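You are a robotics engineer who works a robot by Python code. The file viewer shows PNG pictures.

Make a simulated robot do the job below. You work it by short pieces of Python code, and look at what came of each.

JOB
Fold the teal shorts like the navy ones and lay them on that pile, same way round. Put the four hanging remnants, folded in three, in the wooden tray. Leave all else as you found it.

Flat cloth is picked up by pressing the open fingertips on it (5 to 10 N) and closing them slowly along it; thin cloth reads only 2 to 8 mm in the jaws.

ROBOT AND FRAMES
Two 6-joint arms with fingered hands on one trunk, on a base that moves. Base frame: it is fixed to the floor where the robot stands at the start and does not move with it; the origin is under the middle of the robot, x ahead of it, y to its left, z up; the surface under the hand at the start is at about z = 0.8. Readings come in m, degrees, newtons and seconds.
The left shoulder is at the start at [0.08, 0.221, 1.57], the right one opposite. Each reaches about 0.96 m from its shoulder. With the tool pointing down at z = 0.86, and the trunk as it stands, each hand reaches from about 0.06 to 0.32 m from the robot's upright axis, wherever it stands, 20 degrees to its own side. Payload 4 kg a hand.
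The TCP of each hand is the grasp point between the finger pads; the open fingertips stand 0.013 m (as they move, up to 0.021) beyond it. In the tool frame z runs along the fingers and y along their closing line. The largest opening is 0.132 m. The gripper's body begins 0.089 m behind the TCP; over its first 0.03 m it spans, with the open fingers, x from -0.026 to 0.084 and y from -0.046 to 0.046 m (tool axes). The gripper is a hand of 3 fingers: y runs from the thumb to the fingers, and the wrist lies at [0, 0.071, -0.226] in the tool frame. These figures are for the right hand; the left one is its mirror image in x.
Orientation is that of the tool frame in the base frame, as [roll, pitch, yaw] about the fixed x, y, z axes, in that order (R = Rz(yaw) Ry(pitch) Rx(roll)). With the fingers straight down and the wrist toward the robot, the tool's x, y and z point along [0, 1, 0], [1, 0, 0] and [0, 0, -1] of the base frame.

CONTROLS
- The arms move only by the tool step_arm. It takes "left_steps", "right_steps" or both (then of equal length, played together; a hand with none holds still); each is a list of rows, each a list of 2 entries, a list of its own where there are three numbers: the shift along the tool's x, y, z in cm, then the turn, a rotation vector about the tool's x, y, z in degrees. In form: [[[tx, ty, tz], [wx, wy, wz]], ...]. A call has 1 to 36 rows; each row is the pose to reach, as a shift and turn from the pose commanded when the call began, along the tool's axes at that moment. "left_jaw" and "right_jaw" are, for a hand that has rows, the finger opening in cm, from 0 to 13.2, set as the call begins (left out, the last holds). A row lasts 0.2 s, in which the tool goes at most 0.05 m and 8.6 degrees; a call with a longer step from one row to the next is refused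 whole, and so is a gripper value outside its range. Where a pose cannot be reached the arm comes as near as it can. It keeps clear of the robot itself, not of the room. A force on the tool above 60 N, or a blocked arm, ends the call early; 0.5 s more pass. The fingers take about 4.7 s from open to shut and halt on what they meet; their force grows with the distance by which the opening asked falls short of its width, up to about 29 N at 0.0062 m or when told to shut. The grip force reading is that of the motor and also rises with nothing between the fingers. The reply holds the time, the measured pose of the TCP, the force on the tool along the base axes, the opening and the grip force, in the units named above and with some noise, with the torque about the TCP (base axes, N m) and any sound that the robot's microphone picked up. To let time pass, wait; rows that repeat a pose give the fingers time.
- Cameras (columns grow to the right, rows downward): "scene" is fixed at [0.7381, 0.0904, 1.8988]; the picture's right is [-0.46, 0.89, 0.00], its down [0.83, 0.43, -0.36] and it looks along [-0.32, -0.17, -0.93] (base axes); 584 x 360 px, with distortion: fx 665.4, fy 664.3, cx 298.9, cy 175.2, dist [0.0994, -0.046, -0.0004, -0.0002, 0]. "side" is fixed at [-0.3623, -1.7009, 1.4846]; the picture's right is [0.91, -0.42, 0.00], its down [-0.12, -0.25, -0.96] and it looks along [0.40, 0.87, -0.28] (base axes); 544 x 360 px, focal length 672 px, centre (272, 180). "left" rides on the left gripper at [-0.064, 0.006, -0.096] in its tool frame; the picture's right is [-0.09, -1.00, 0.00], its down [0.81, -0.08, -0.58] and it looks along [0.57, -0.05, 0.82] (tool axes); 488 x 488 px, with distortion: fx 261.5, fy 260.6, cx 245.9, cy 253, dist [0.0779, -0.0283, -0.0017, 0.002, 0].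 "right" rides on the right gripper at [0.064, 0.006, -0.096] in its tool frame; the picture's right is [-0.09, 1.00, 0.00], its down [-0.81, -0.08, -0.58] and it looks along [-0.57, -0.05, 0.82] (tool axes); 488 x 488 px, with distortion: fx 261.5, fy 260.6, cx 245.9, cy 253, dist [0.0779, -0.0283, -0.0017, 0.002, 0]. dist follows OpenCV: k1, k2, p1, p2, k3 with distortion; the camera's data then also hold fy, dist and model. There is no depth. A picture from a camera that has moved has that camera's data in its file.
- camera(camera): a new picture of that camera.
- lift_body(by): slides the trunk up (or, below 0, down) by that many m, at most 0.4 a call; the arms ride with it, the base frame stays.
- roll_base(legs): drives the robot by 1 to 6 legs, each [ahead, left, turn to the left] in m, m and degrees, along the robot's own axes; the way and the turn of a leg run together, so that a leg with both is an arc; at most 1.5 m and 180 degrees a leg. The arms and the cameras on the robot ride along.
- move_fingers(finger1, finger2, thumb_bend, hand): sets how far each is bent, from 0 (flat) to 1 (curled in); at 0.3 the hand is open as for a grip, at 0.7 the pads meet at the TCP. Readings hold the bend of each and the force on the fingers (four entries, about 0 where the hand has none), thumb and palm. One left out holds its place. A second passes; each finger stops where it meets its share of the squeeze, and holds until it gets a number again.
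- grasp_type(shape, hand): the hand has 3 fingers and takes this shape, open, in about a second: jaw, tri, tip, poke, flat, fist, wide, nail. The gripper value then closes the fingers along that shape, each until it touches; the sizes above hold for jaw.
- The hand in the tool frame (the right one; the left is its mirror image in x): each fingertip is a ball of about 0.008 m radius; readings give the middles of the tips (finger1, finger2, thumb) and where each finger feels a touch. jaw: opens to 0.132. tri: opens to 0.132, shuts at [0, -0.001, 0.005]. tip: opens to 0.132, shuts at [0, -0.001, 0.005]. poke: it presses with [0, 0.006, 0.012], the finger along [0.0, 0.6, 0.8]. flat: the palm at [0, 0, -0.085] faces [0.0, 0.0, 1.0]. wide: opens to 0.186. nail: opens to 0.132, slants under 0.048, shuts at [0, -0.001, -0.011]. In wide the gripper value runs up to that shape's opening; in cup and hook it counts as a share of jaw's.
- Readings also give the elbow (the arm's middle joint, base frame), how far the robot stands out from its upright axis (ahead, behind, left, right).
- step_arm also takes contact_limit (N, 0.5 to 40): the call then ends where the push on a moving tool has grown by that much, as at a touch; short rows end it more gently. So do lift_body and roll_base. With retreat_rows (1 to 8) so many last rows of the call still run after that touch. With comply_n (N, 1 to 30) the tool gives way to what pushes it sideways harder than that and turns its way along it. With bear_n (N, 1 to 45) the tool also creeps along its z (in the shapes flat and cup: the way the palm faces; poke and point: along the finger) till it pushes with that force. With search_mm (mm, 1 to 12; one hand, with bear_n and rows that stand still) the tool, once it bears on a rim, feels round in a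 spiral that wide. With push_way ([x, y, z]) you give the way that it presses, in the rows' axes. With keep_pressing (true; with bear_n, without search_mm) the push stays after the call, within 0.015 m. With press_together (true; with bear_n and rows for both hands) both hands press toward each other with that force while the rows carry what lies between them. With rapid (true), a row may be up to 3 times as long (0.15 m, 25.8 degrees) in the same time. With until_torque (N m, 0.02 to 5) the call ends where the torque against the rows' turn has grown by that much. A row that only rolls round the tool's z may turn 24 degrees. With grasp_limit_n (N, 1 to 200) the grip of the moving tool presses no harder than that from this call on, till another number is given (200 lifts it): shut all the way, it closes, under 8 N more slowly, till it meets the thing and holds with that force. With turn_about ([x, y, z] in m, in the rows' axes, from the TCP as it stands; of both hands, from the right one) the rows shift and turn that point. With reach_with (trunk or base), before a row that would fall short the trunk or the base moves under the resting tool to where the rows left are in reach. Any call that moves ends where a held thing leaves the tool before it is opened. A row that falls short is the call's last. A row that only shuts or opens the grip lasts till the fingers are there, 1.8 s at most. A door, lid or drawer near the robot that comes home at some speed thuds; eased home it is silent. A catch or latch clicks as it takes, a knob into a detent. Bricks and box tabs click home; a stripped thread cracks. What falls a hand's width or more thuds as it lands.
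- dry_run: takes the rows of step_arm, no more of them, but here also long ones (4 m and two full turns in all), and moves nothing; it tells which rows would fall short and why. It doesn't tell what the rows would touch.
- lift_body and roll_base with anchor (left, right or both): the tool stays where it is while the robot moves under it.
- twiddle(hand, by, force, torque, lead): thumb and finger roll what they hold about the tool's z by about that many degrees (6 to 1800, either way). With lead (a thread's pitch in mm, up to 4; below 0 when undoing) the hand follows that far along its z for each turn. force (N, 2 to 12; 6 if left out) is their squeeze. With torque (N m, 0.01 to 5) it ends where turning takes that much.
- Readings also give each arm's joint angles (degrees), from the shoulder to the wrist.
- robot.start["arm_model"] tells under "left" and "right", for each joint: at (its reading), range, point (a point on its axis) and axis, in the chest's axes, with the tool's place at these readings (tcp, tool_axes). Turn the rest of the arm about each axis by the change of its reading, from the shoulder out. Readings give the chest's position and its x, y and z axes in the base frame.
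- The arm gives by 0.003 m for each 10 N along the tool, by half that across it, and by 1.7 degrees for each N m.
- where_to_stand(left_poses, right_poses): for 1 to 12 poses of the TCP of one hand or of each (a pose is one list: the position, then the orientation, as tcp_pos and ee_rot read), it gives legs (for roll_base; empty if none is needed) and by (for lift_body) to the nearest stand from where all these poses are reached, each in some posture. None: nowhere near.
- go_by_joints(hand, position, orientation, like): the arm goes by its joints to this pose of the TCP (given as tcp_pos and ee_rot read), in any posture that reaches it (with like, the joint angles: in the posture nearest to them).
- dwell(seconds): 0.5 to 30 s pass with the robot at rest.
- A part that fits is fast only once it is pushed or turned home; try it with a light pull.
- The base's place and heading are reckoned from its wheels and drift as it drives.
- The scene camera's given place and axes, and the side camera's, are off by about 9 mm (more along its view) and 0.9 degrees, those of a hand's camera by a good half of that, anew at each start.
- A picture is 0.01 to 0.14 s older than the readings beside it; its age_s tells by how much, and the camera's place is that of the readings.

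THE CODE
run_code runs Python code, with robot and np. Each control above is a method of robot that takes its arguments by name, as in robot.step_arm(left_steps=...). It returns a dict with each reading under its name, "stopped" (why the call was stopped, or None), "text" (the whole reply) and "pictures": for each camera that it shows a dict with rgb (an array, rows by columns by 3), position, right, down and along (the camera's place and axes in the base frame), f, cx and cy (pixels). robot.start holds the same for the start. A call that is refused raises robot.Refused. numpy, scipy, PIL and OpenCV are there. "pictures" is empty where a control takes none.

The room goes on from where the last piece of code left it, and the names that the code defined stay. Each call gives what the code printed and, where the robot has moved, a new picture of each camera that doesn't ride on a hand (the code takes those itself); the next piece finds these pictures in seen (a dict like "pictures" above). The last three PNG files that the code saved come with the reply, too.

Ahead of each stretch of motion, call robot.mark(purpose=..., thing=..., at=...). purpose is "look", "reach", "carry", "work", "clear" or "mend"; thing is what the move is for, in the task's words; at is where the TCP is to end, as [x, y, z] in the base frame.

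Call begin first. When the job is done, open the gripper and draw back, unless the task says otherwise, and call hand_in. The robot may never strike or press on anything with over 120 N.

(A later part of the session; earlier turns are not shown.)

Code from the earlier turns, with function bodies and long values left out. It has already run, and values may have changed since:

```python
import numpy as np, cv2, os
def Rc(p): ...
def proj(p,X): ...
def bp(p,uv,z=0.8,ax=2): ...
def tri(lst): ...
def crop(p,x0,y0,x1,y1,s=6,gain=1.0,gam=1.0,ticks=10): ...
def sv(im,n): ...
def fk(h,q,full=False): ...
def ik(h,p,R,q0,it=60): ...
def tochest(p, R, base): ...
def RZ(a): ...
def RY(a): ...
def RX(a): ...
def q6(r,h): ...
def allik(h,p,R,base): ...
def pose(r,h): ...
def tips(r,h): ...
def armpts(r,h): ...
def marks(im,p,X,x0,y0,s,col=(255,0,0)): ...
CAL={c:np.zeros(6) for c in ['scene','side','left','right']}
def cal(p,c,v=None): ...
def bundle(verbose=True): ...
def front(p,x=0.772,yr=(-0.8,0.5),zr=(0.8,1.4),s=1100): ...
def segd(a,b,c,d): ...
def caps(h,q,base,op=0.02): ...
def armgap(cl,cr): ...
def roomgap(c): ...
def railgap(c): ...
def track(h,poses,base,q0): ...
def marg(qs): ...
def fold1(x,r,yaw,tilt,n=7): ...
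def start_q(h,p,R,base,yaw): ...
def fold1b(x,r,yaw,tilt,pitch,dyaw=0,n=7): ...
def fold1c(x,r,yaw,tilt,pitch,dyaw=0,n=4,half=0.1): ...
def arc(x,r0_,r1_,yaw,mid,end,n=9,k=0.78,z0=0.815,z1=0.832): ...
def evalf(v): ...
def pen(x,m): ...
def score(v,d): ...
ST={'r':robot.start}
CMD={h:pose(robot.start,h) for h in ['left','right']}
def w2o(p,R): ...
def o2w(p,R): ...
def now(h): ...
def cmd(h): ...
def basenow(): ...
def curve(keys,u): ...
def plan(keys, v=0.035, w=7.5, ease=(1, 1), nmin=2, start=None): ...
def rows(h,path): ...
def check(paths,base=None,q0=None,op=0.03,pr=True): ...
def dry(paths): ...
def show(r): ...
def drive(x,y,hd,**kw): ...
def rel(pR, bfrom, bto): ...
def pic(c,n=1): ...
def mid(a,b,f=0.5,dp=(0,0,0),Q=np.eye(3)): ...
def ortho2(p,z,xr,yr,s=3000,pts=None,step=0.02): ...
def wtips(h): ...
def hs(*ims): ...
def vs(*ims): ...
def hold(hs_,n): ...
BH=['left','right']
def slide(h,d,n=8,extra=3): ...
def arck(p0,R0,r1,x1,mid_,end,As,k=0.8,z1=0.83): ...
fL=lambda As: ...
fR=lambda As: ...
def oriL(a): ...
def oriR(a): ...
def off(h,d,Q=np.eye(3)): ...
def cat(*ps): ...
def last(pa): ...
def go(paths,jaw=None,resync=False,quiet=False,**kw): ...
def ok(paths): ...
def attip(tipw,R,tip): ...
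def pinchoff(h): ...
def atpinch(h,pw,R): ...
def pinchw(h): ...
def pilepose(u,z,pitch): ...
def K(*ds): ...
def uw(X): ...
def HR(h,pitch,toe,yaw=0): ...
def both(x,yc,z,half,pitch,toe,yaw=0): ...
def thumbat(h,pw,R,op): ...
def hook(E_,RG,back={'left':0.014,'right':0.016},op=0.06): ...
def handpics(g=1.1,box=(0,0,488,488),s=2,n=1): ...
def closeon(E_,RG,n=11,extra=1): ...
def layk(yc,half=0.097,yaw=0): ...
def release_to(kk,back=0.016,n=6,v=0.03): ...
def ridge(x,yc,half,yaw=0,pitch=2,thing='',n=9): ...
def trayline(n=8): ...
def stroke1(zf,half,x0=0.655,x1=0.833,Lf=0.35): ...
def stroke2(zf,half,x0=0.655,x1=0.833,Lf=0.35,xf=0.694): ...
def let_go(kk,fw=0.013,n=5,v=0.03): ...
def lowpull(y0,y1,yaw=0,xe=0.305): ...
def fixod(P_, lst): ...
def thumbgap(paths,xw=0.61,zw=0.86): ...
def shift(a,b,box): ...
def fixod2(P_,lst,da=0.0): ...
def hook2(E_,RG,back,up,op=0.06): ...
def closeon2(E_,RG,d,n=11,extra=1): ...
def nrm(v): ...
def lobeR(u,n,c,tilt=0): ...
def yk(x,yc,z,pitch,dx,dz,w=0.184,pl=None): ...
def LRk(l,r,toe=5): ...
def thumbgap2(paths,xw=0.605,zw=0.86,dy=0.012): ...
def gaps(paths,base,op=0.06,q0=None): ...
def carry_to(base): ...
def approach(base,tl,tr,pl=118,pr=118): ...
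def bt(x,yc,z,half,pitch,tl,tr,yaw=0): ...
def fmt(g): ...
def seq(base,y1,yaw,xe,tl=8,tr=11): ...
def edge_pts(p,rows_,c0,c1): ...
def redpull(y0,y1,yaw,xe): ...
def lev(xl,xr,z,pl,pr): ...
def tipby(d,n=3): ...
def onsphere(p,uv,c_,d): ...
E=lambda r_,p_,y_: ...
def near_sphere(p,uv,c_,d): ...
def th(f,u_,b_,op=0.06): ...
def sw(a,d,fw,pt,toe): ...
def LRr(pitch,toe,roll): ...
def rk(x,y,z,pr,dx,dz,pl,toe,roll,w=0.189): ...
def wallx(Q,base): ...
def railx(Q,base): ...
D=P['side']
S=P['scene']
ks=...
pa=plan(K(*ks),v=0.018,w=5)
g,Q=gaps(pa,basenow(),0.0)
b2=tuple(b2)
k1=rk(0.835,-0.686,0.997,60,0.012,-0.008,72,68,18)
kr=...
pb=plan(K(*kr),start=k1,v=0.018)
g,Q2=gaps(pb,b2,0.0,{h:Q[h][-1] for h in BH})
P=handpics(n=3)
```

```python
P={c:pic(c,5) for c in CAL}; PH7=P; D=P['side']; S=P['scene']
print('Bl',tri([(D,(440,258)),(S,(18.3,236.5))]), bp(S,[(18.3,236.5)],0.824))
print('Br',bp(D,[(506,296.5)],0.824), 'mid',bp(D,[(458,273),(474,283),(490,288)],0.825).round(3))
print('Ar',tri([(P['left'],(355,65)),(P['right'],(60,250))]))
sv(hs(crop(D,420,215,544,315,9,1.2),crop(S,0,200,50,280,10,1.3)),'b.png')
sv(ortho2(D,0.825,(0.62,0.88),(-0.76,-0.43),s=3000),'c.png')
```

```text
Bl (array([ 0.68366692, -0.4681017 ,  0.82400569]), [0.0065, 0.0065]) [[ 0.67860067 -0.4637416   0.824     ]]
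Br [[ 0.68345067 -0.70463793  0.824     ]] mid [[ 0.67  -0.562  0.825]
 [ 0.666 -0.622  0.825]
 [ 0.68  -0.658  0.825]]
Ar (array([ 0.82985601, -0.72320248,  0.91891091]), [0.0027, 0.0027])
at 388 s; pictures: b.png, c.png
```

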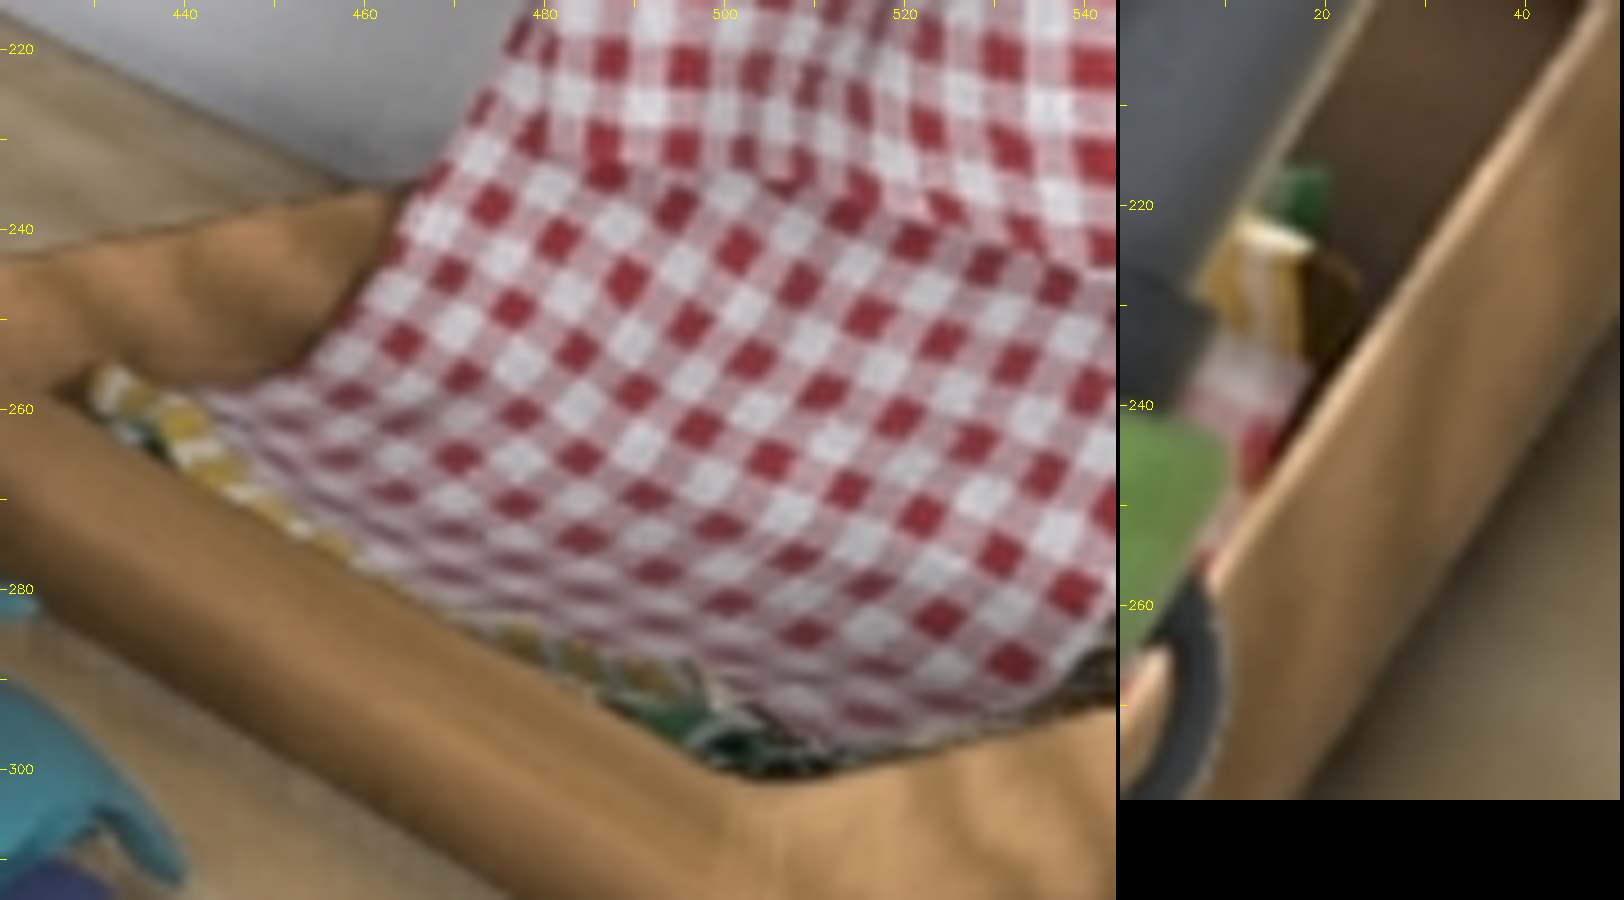

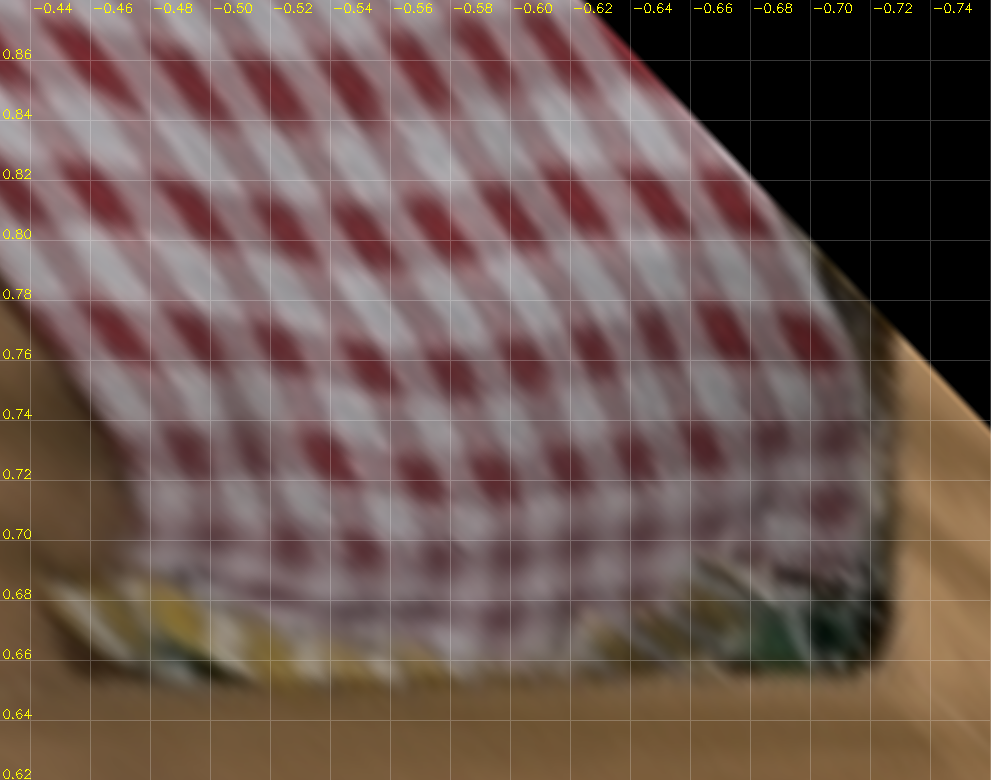

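```python
robot.mark(purpose='work',thing='red remnant',at=[0.841,-0.594,1.013])
r=robot.lift_body(by=-0.055); ST['r']=r
for h in BH: CMD[h]=pose(r,h)
show(r)
P=handpics(n=3); PH8=P
sv(crop(P['side'],420,150,544,315,7,1.2),'b.png')
```

```text
t 389.4 stopped None base [0.0616, -0.5635, -1.7] chest z 1.4605
  left [0.848, -0.4992, 1.0102] [108.9, 17.0, 26.4] F [2.3, 2.3, -2.2] w 0.0 gf 29.1 ff [0.1, 0.0, 0.1, 0.1, 0.1, 0.0] tips [[-0.0124, 0.001, 0.0055], [0.0123, 0.0021, 0.0053], [-0.0008, -0.005, 0.0031]] q [2.0, 44.0, 41.0, 35.0, -85.0, -62.0]
  right [0.8354, -0.6873, 1.0176] [119.7, -0.1, 93.9] F [-3.8, -0.3, 2.3] w 0.002 gf 28.8 ff [0.1, 0.0, 0.0, 0.0, 0.1, 0.0] tips [[0.0123, 0.0018, 0.0032], [-0.0121, 0.0031, 0.0045], [0.0, -0.008, 0.0013]] q [-8.0, 22.0, 86.0, -1.0, -87.0, 2.0]
at 390 s; pictures: scene, side, a.png, b.png
```

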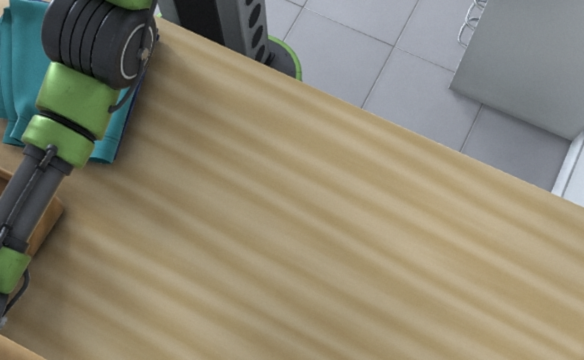

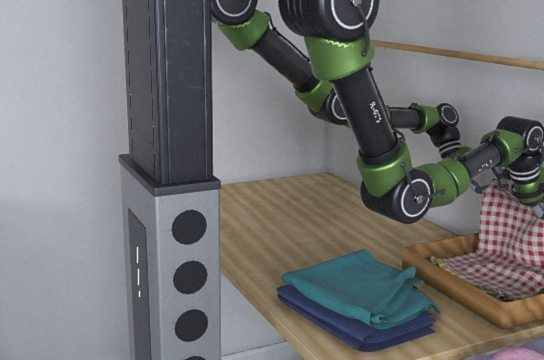

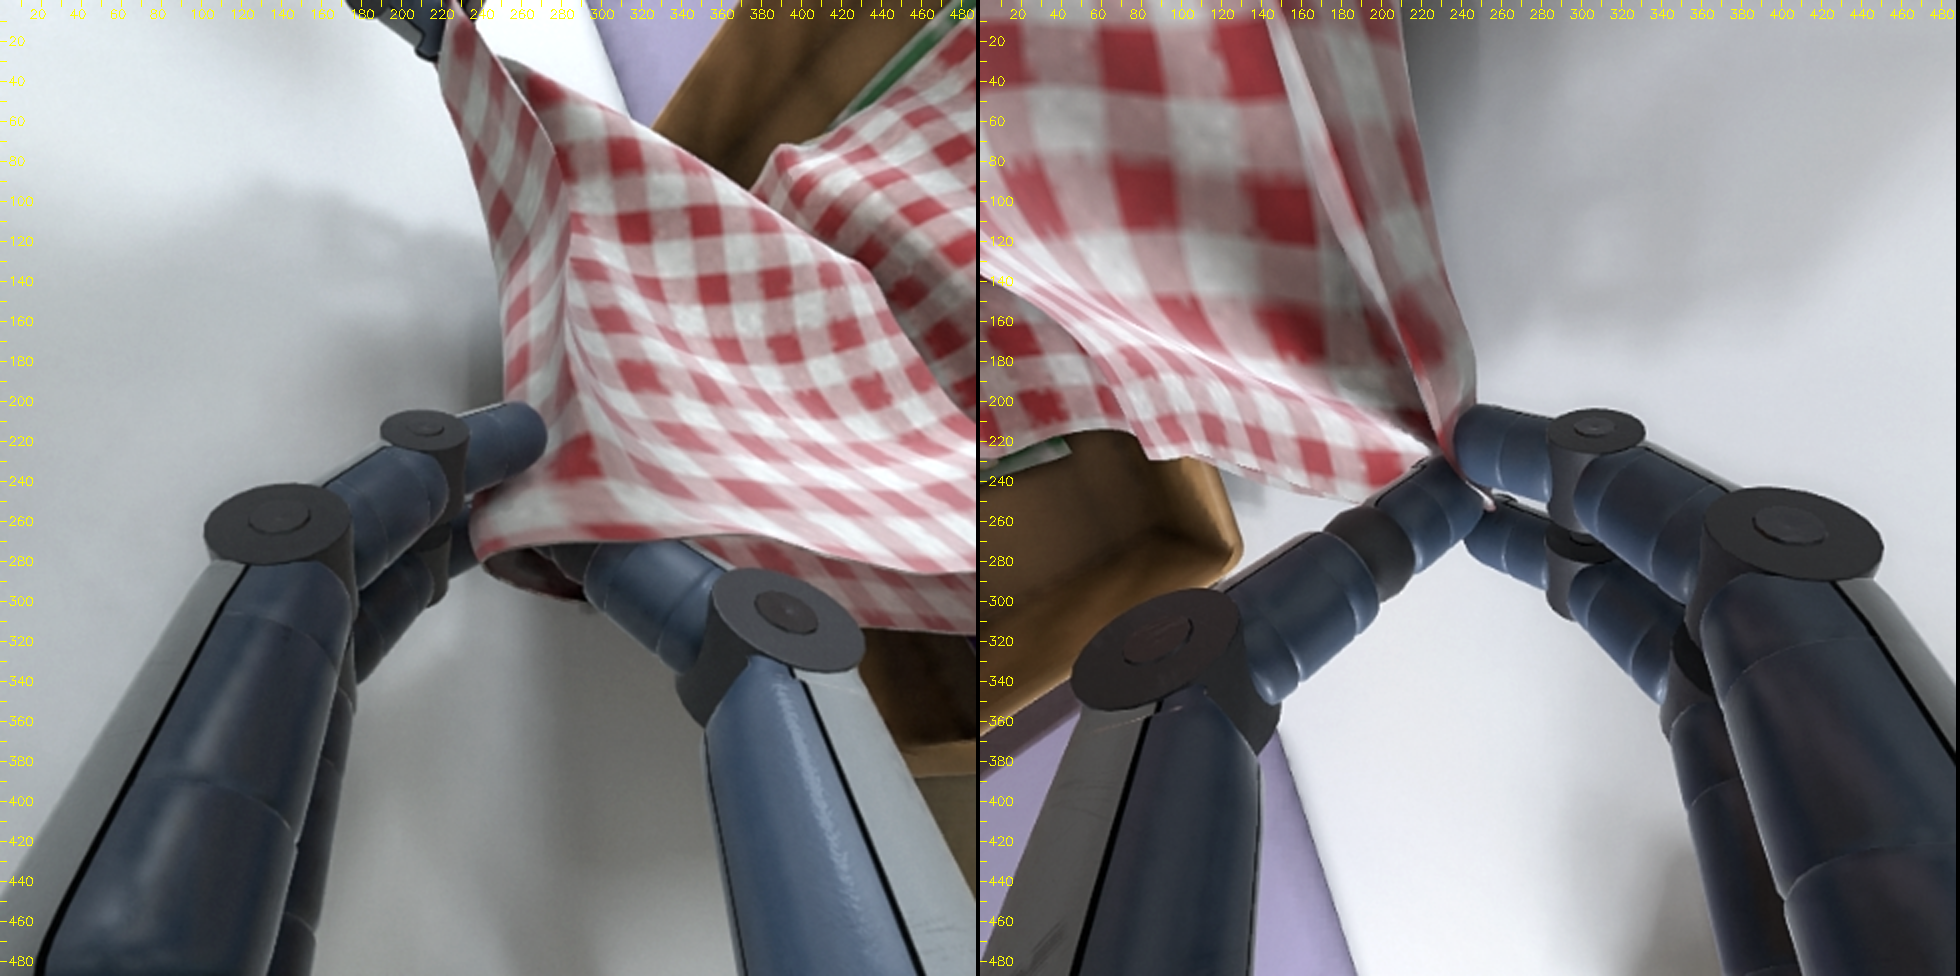

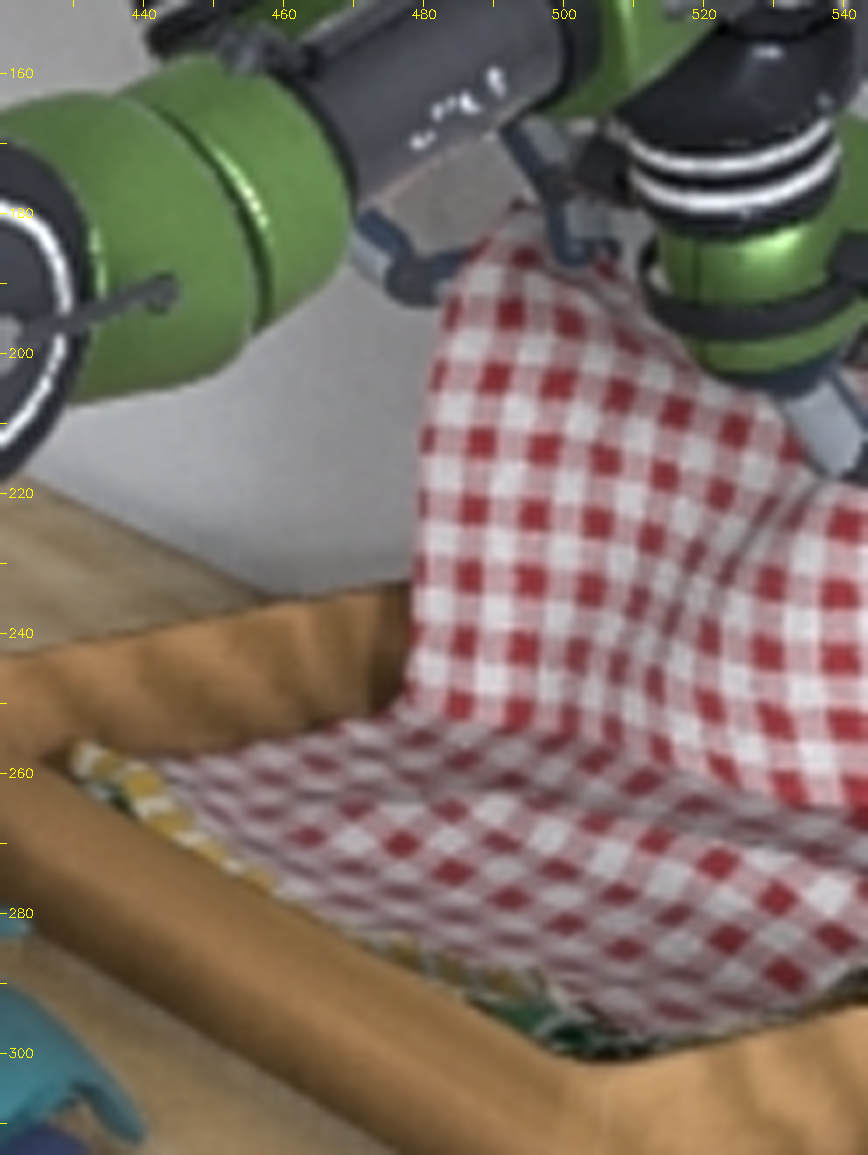

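```python
D=P['side']
for z_ in (0.83,0.835,0.84): X=bp(D,[(477.3,251)],z_); print('Al',X.round(3),proj(P['left'],X).round())
for z_ in (0.86,0.865,0.87): print('Ar',bp(P['right'],[(85,229)],z_).round(3))
print('A edge left, tri',tri([(D,(480,212.5)),(P['left'],(405,270))]),tri([(D,(479.3,222)),(P['left'],(455,282))]))
sv(hs(ortho2(P['left'],0.83,(0.64,0.89),(-0.76,-0.43),s=2800),ortho2(P['right'],0.83,(0.64,0.89),(-0.76,-0.43),s=2800)),'b.png')
sv(crop(P['left'],230,150,488,400,4,1.1),'c.png')
```

```text
Al [[ 0.798 -0.484  0.83 ]] [[576. 272.]]
Al [[ 0.789 -0.493  0.835]] [[584. 249.]]
Al [[ 0.78  -0.502  0.84 ]] [[592. 224.]]
Ar [[ 0.851 -0.716  0.86 ]]
Ar [[ 0.848 -0.714  0.865]]
Ar [[ 0.846 -0.712  0.87 ]]
A edge left, tri (array([ 0.81528297, -0.4782221 ,  0.93634092]), [0.0132, 0.0132]) (array([ 0.81508456, -0.47528621,  0.90677538]), [0.0093, 0.0093])
at 390 s; pictures: b.png, c.png
```

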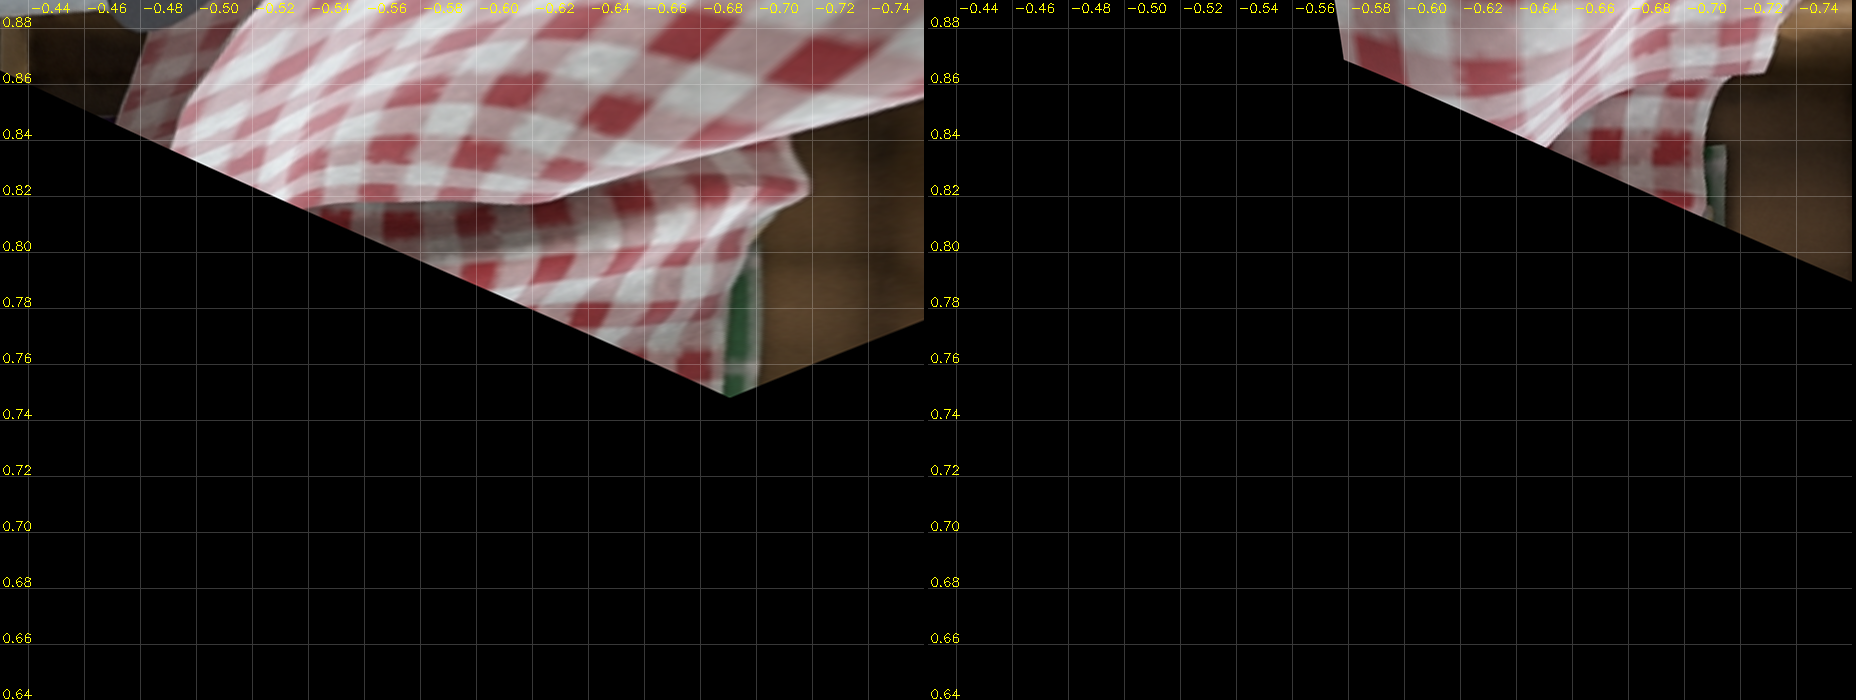

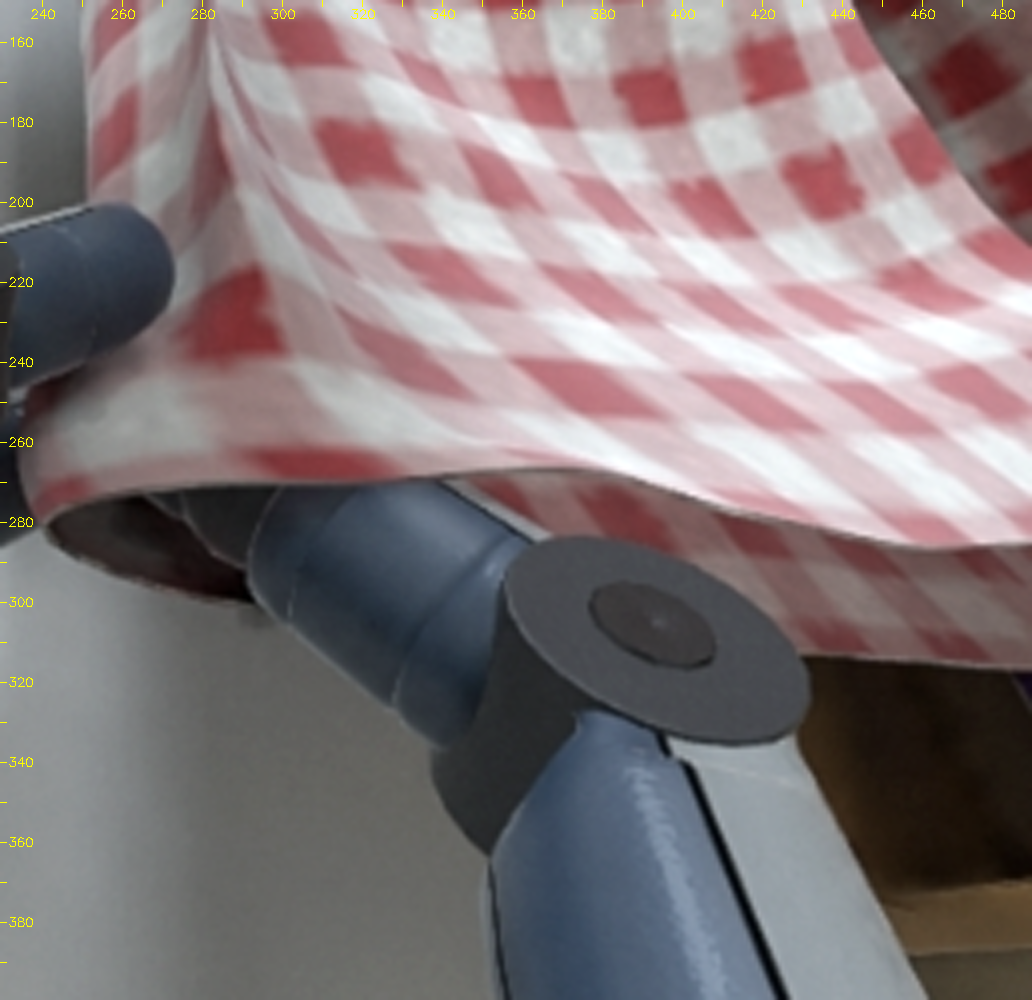

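```python
def traygap(path,o=0.0):
    base_=np.array([[0,-0.048-o*0.2,-0.059],[0,-0.044-o*0.35,-0.045],[0,-0.033-o*0.45,-0.023],[0,-0.022-o*0.5,-0.008],[0,-0.037,-0.084]])
    pts=np.vstack([base_,base_+[0.011,0.008,0],base_+[-0.011,0.008,0],[[0.028,0.03,-0.04],[0.028,0,-0.09]]])
    out=[]
    for p_,R_ in path:
        W=p_+pts@R_.T; dz=np.maximum(W[:,2]-0.86,0)
        out.append(round(float(min(np.hypot(np.maximum(W[:,0]-0.605,0),dz).min(),np.hypot(np.maximum(-0.447-W[:,1],0),dz).min())),3))
    return out
for pl,toe,roll in ((45,58,40),(38,55,35),(32,55,30),(38,48,30),(45,48,30),(30,45,20)):
    pth=[(np.array([0.684,-0.498,0.858]),LRr(pl,toe,roll))]; print(pl,toe,roll,traygap(pth),traygap(pth,0.02))
kr=[rk(0.829,-0.686,0.993,55,0.010,-0.002,68,66,20),rk(0.79,-0.686,0.972,47,0.010,-0.005,61,63,23),rk(0.745,-0.686,0.945,38,0.012,-0.005,53,60,26),rk(0.705,-0.686,0.905,28,0.013,-0.002,45,56,29),rk(0.670,-0.686,0.853,18,0.015,0.005,37,52,32)]
pa=plan(K(*kr),v=0.018,w=5); g,Q=gaps(pa,basenow(),0.0); print(fmt(g),wallx(Q,basenow()),len(pa['left']),Q['left'][-1].round(),Q['right'][-1].round(),ok(pa))
print(traygap(pa['left'])[-5:],thumbgap2({'right':pa['right']},dy=0)['right'][-5:])
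```

```text
45 58 40 [0.012] [0.01]
38 55 35 [0.016] [0.013]
32 55 30 [0.02] [0.016]
38 48 30 [0.018] [0.015]
45 48 30 [0.013] [0.01]
30 45 20 [0.023] [0.019]
{'err': 0.0002, 'wall': 0.71, 'arm': 0.072, 'marg': [13, 3], 'q5': [83, 87], 'elb': [35, 69], 'dq': [6, 3]} 0.029 16 [  -8.   19.   69.   16. -101.  -17.] [ -10.   21.   69.    2. -112.    5.] True
[0.04, 0.033, 0.025, 0.019, 0.017] [0.067, 0.053, 0.038, 0.029, 0.024]
at 390 s; pictures: scene, side
```

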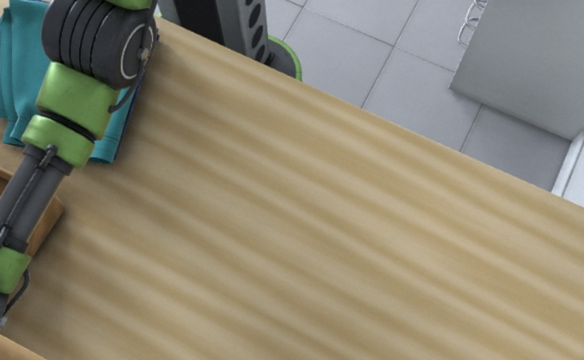

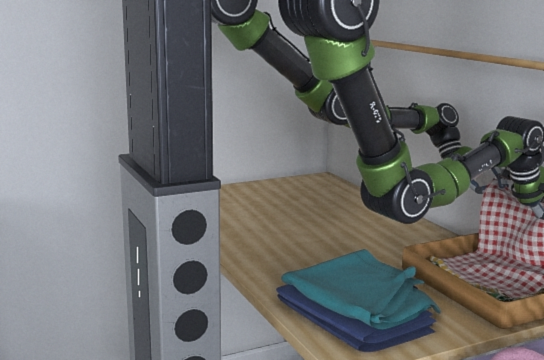

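```python
kr=[rk(0.829,-0.686,0.993,55,0.010,-0.002,68,66,20),rk(0.79,-0.686,0.972,47,0.010,-0.005,61,63,23,0.188),rk(0.745,-0.685,0.945,38,0.012,-0.005,53,60,26,0.187),rk(0.705,-0.684,0.905,28,0.013,-0.002,45,56,29,0.186),rk(0.672,-0.684,0.854,18,0.015,0.005,37,52,32,0.186)]
pa=plan(K(*kr),v=0.018,w=5); assert ok(pa)
robot.mark(purpose='work',thing='red remnant',at=[0.68,-0.591,0.856])
go(pa)
P=handpics(n=3); PH9=P
sv(hs(ortho2(P['left'],0.835,(0.60,0.89),(-0.76,-0.43),s=2800),ortho2(P['right'],0.835,(0.60,0.89),(-0.76,-0.43),s=2800)),'b.png')
sv(crop(P['side'],390,200,544,330,9,1.15),'c.png')
```

```text
t 394.2 stopped None base [0.0616, -0.5635, -1.7] chest z 1.4605
  left [0.6862, -0.4989, 0.8579] [147.5, 18.4, 63.4] F [2.8, 1.1, -0.5] w 0.0 gf 28.8 ff [0.0, 0.0, 0.0, 0.0, 0.1, 0.0] tips [[-0.0116, 0.0006, 0.0054], [0.0117, 0.0007, 0.0046], [-0.0008, -0.005, 0.0031]] q [-9.0, 19.0, 71.0, 16.0, -102.0, -16.0]
  right [0.6706, -0.684, 0.8541] [162.3, 0.0, 93.6] F [-0.8, 0.2, 1.0] w 0.002 gf 28.7 ff [0.0, 0.0, 0.0, 0.1, 0.0, 0.0] tips [[0.0123, 0.0018, 0.0032], [-0.0121, 0.0031, 0.0045], [-0.0004, -0.0078, 0.0006]] q [-10.0, 20.0, 71.0, 2.0, -113.0, 5.0]
   ["left joints allow a turn about the tool's z of: [150.0, -180.0]", "right joints allow a turn about the tool's z of: [170.0, -180.0]"]
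at 394 s; pictures: scene, side, a.png, b.png, c.png
```

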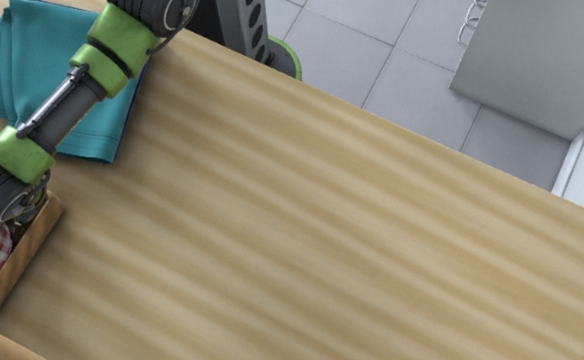

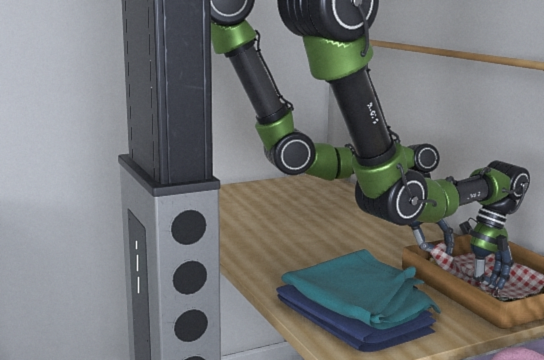

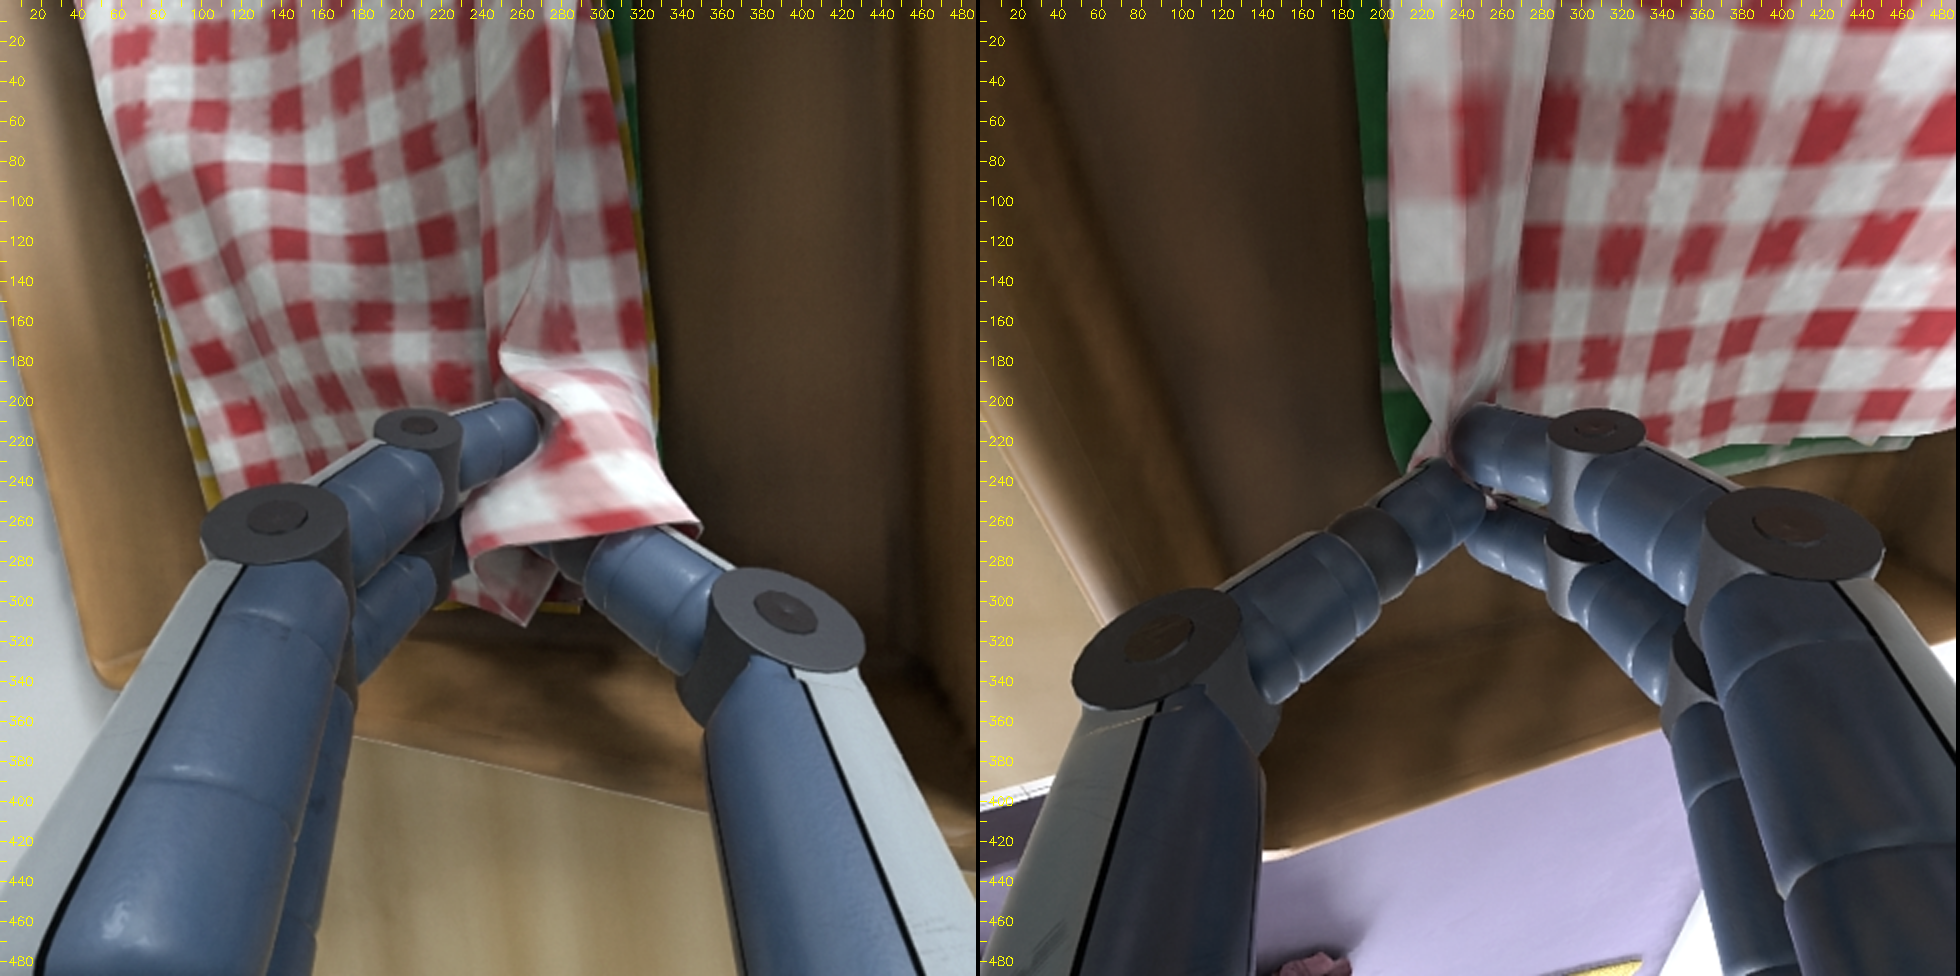

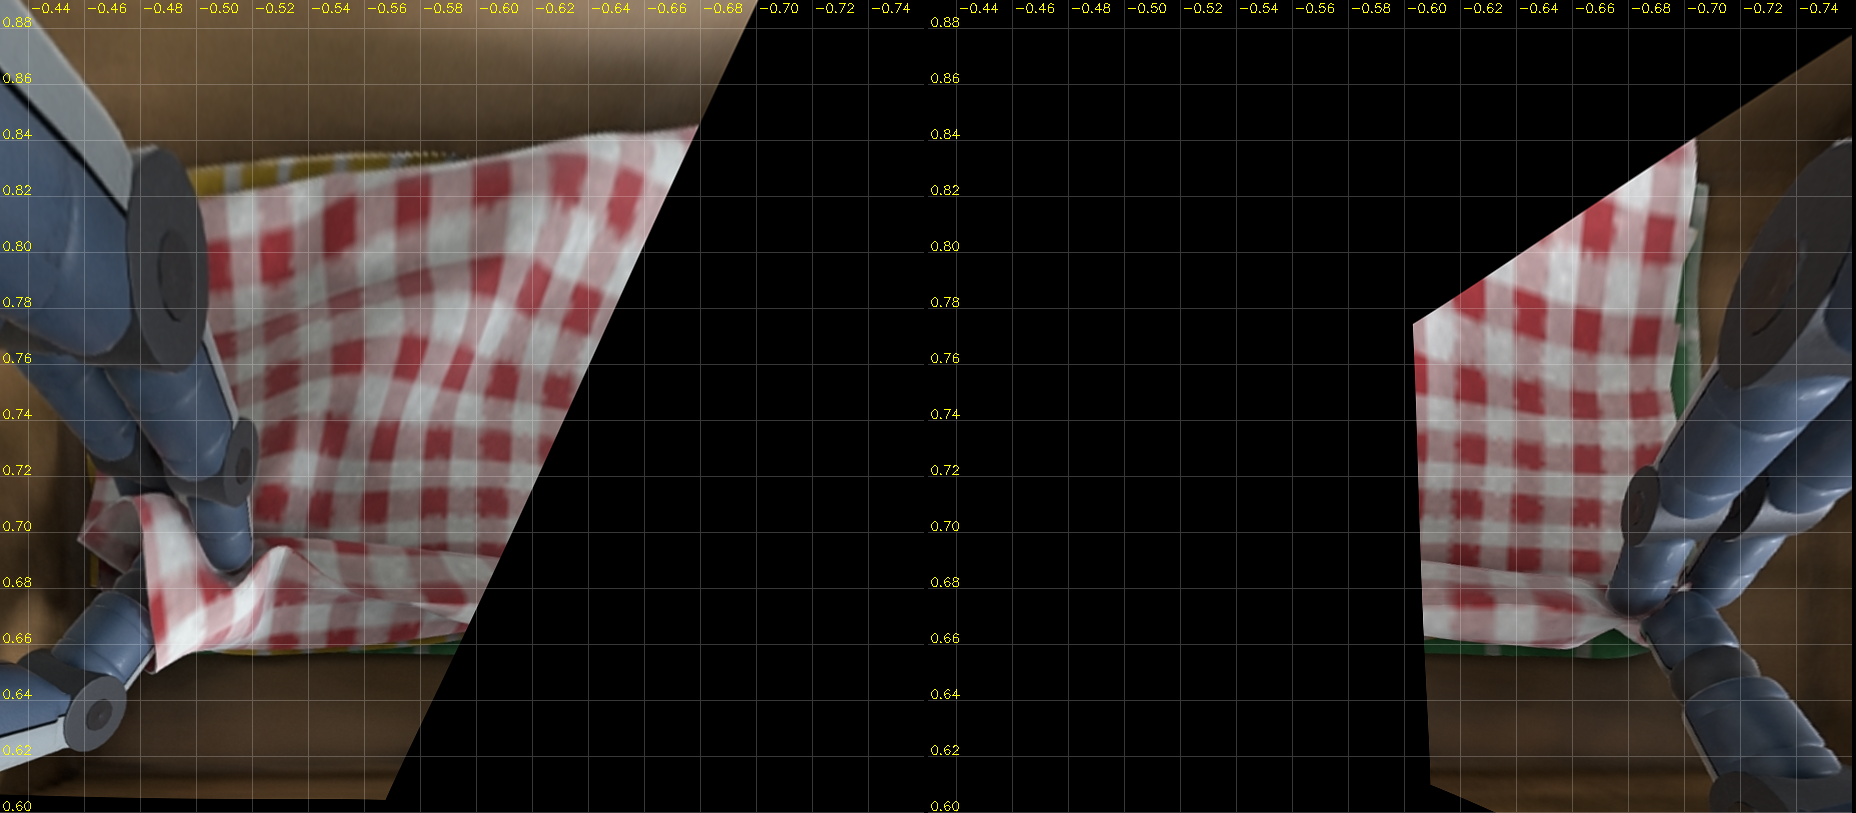

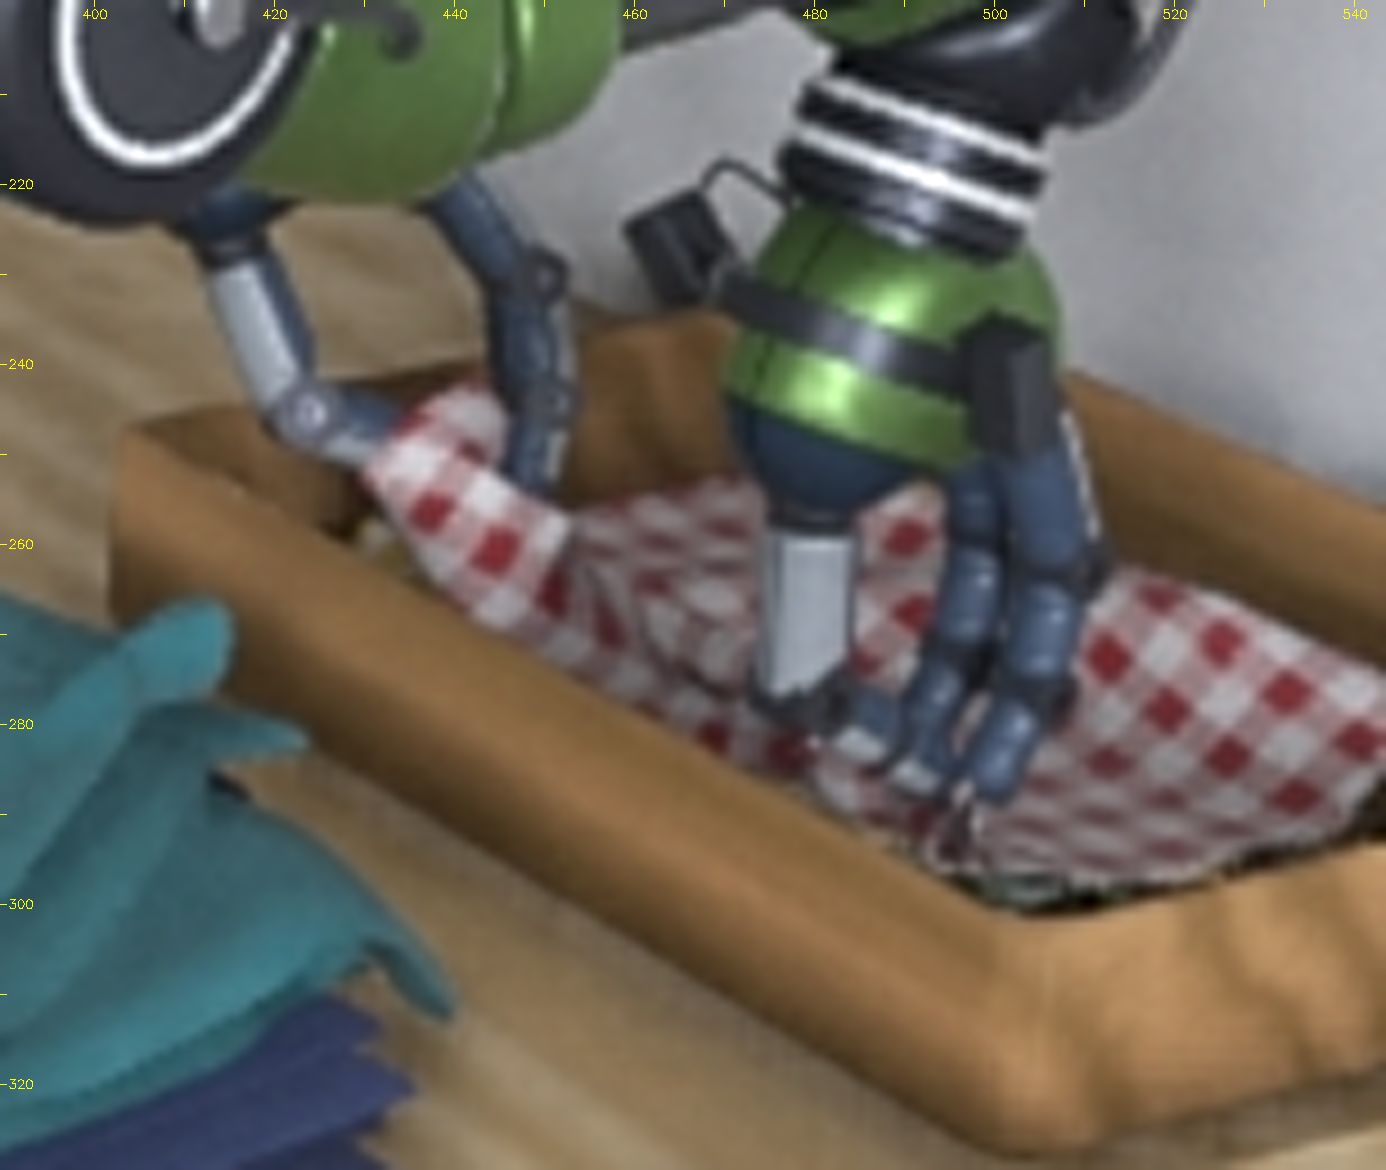

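```python
def LK(pl_,Lo,pr2,pt): return {'left':(np.array(pl_),LRr(*Lo)),'right':(np.array(pr2),HR('right',pt,5))}
a0=plan(K(LK([0.683,-0.497,0.853],(31,50,30),[0.664,-0.684,0.846],17)),v=0.006,w=3)
print(traygap(a0['left']),thumbgap2({'right':a0['right']},dy=0)['right'],fmt(gaps(a0,basenow(),0.0)[0]),ok(a0))
a1=plan(K(LK([0.689,-0.495,0.857],(26,46,28),[0.677,-0.684,0.850],17)),start=last(a0),v=0.01,w=2,ease=(0,0),nmin=4)
a2=plan(K(LK([0.688,-0.480,0.860],(22,40,24),[0.678,-0.685,0.866],21),LK([0.686,-0.470,0.876],(24,32,18),[0.678,-0.686,0.885],25),LK([0.680,-0.470,0.915],(33,20,9),[0.675,-0.687,0.92],33),both(0.655,-0.582,0.985,0.108,50,8)),start=last(a1),v=0.018,w=6.5,ease=(0,1))
pa=cat(a1,a2); g,Q=gaps(cat(a0,pa),basenow(),0.024); print(fmt(g),len(a1['left']),len(pa['left']))
print(traygap(pa['left'],0.024),thumbgap2({'right':pa['right']},dy=0.012)['right'])
print(np.array([p_+R_@[0,-0.017,0.004] for p_,R_ in pa['left']]).round(3).tolist())
print(Q['right'][:,4].round().tolist(),Q['left'][:,4].round().tolist())
```

```text
[0.019, 0.019, 0.019, 0.019] [0.024, 0.021, 0.018, 0.017] {'err': 0.0002, 'wall': 0.731, 'arm': 0.059, 'marg': [11, 3], 'q5': [102, 112], 'elb': [67, 68], 'dq': [1, 0]} True
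{'err': 0.0002, 'wall': 0.731, 'arm': 0.051, 'marg': [4, 3], 'q5': [102, 103], 'elb': [64, 65], 'dq': [7, 7]} 4 14
[0.016, 0.018, 0.02, 0.022, 0.012, 0.01, 0.024, 0.039, 0.052, 0.066, 0.079, 0.093, 0.102, 0.106] [0.013, 0.016, 0.018, 0.02, 0.025, 0.033, 0.043, 0.052, 0.063, 0.073, 0.084, 0.094, 0.102, 0.105]
[[0.671, -0.494, 0.843], [0.672, -0.493, 0.844], [0.674, -0.493, 0.846], [0.675, -0.492, 0.847], [0.674, -0.477, 0.85], [0.672, -0.468, 0.862], [0.671, -0.468, 0.878], [0.669, -0.468, 0.894], [0.667, -0.469, 0.909], [0.663, -0.47, 0.924], [0.658, -0.471, 0.939], [0.652, -0.472, 0.954], [0.649, -0.473, 0.965], [0.647, -0.473, 0.969]]
[-112.0, -112.0, -112.0, -112.0, -112.0, -112.0, -112.0, -112.0, -112.0, -112.0, -112.0, -111.0, -110.0, -109.0, -107.0, -105.0, -104.0, -103.0] [-102.0, -103.0, -104.0, -104.0, -105.0, -105.0, -106.0, -107.0, -110.0, -111.0, -111.0, -110.0, -109.0, -108.0, -106.0, -105.0, -103.0, -103.0]
at 394 s; pictures: scene, side
```

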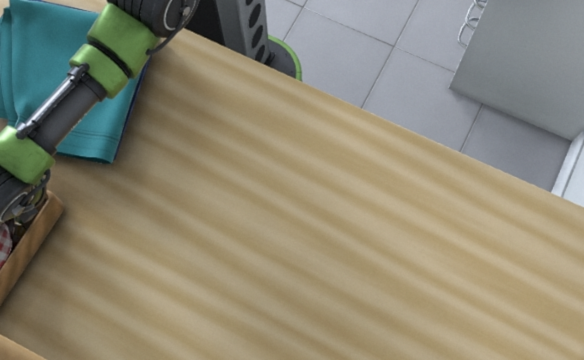

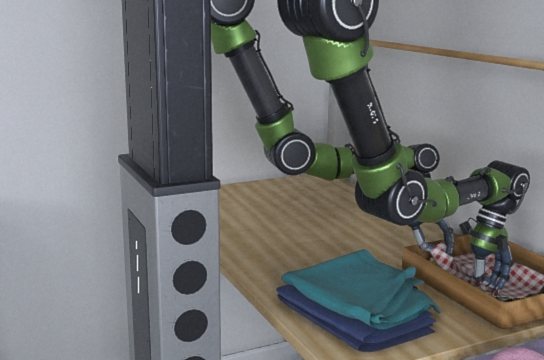

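```python
a2=plan(K(LK([0.688,-0.482,0.860],(22,38,24),[0.678,-0.685,0.866],21),LK([0.686,-0.473,0.876],(24,30,18),[0.678,-0.686,0.885],25),LK([0.680,-0.471,0.915],(33,20,9),[0.675,-0.687,0.92],33),both(0.655,-0.582,0.985,0.108,50,8)),start=last(a1),v=0.018,w=6.5,ease=(0,1))
pa=cat(a1,a2); print(traygap(pa['left'],0.024))
assert ok(cat(a0,pa))
robot.mark(purpose='work',thing='red remnant',at=[0.673,-0.59,0.85])
go(a0,quiet=True)
robot.mark(purpose='clear',thing='red remnant',at=[0.655,-0.582,0.985])
go(pa,jaw=2.4)
P=handpics(n=3); PH10=P
sv(hs(ortho2(P['left'],0.835,(0.58,0.89),(-0.78,-0.43),s=2600),ortho2(P['right'],0.835,(0.58,0.89),(-0.78,-0.43),s=2600)),'b.png')
sv(crop(P['side'],390,220,544,340,10,1.1),'c.png')
```

```text
[0.016, 0.018, 0.02, 0.022, 0.015, 0.013, 0.024, 0.039, 0.052, 0.066, 0.079, 0.093, 0.102, 0.106]
t 399.0 stopped None base [0.0616, -0.5635, -1.7] chest z 1.4605
  left [0.6547, -0.4732, 0.985] [130.1, -0.1, 80.8] F [3.8, 1.4, -0.1] w 0.0232 gf 0.0 ff [0.0, 0.0, 0.1, 0.0, 0.0, 0.0] tips [[-0.0123, 0.0202, 0.0052], [0.0125, 0.0199, 0.0041], [0.0006, -0.0204, 0.0037]] q [-19.0, 2.0, 111.0, -2.0, -103.0, 11.0]
  right [0.6542, -0.6902, 0.9855] [130.3, 0.0, 96.3] F [-2.8, -0.6, 1.7] w 0.0248 gf 0.0 ff [0.0, 0.0, 0.0, 0.0, 0.0, 0.0] tips [[0.0123, 0.0205, 0.0052], [-0.0119, 0.0192, 0.0056], [-0.0008, -0.0204, 0.0039]] q [-10.0, 0.0, 113.0, -0.0, -104.0, 2.0]
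   ["left joints allow a turn about the tool's z of: [180.0, -150.0]", "right joints allow a turn about the tool's z of: [170.0, -170.0]"]
at 399 s; pictures: scene, side, a.png, b.png, c.png
```

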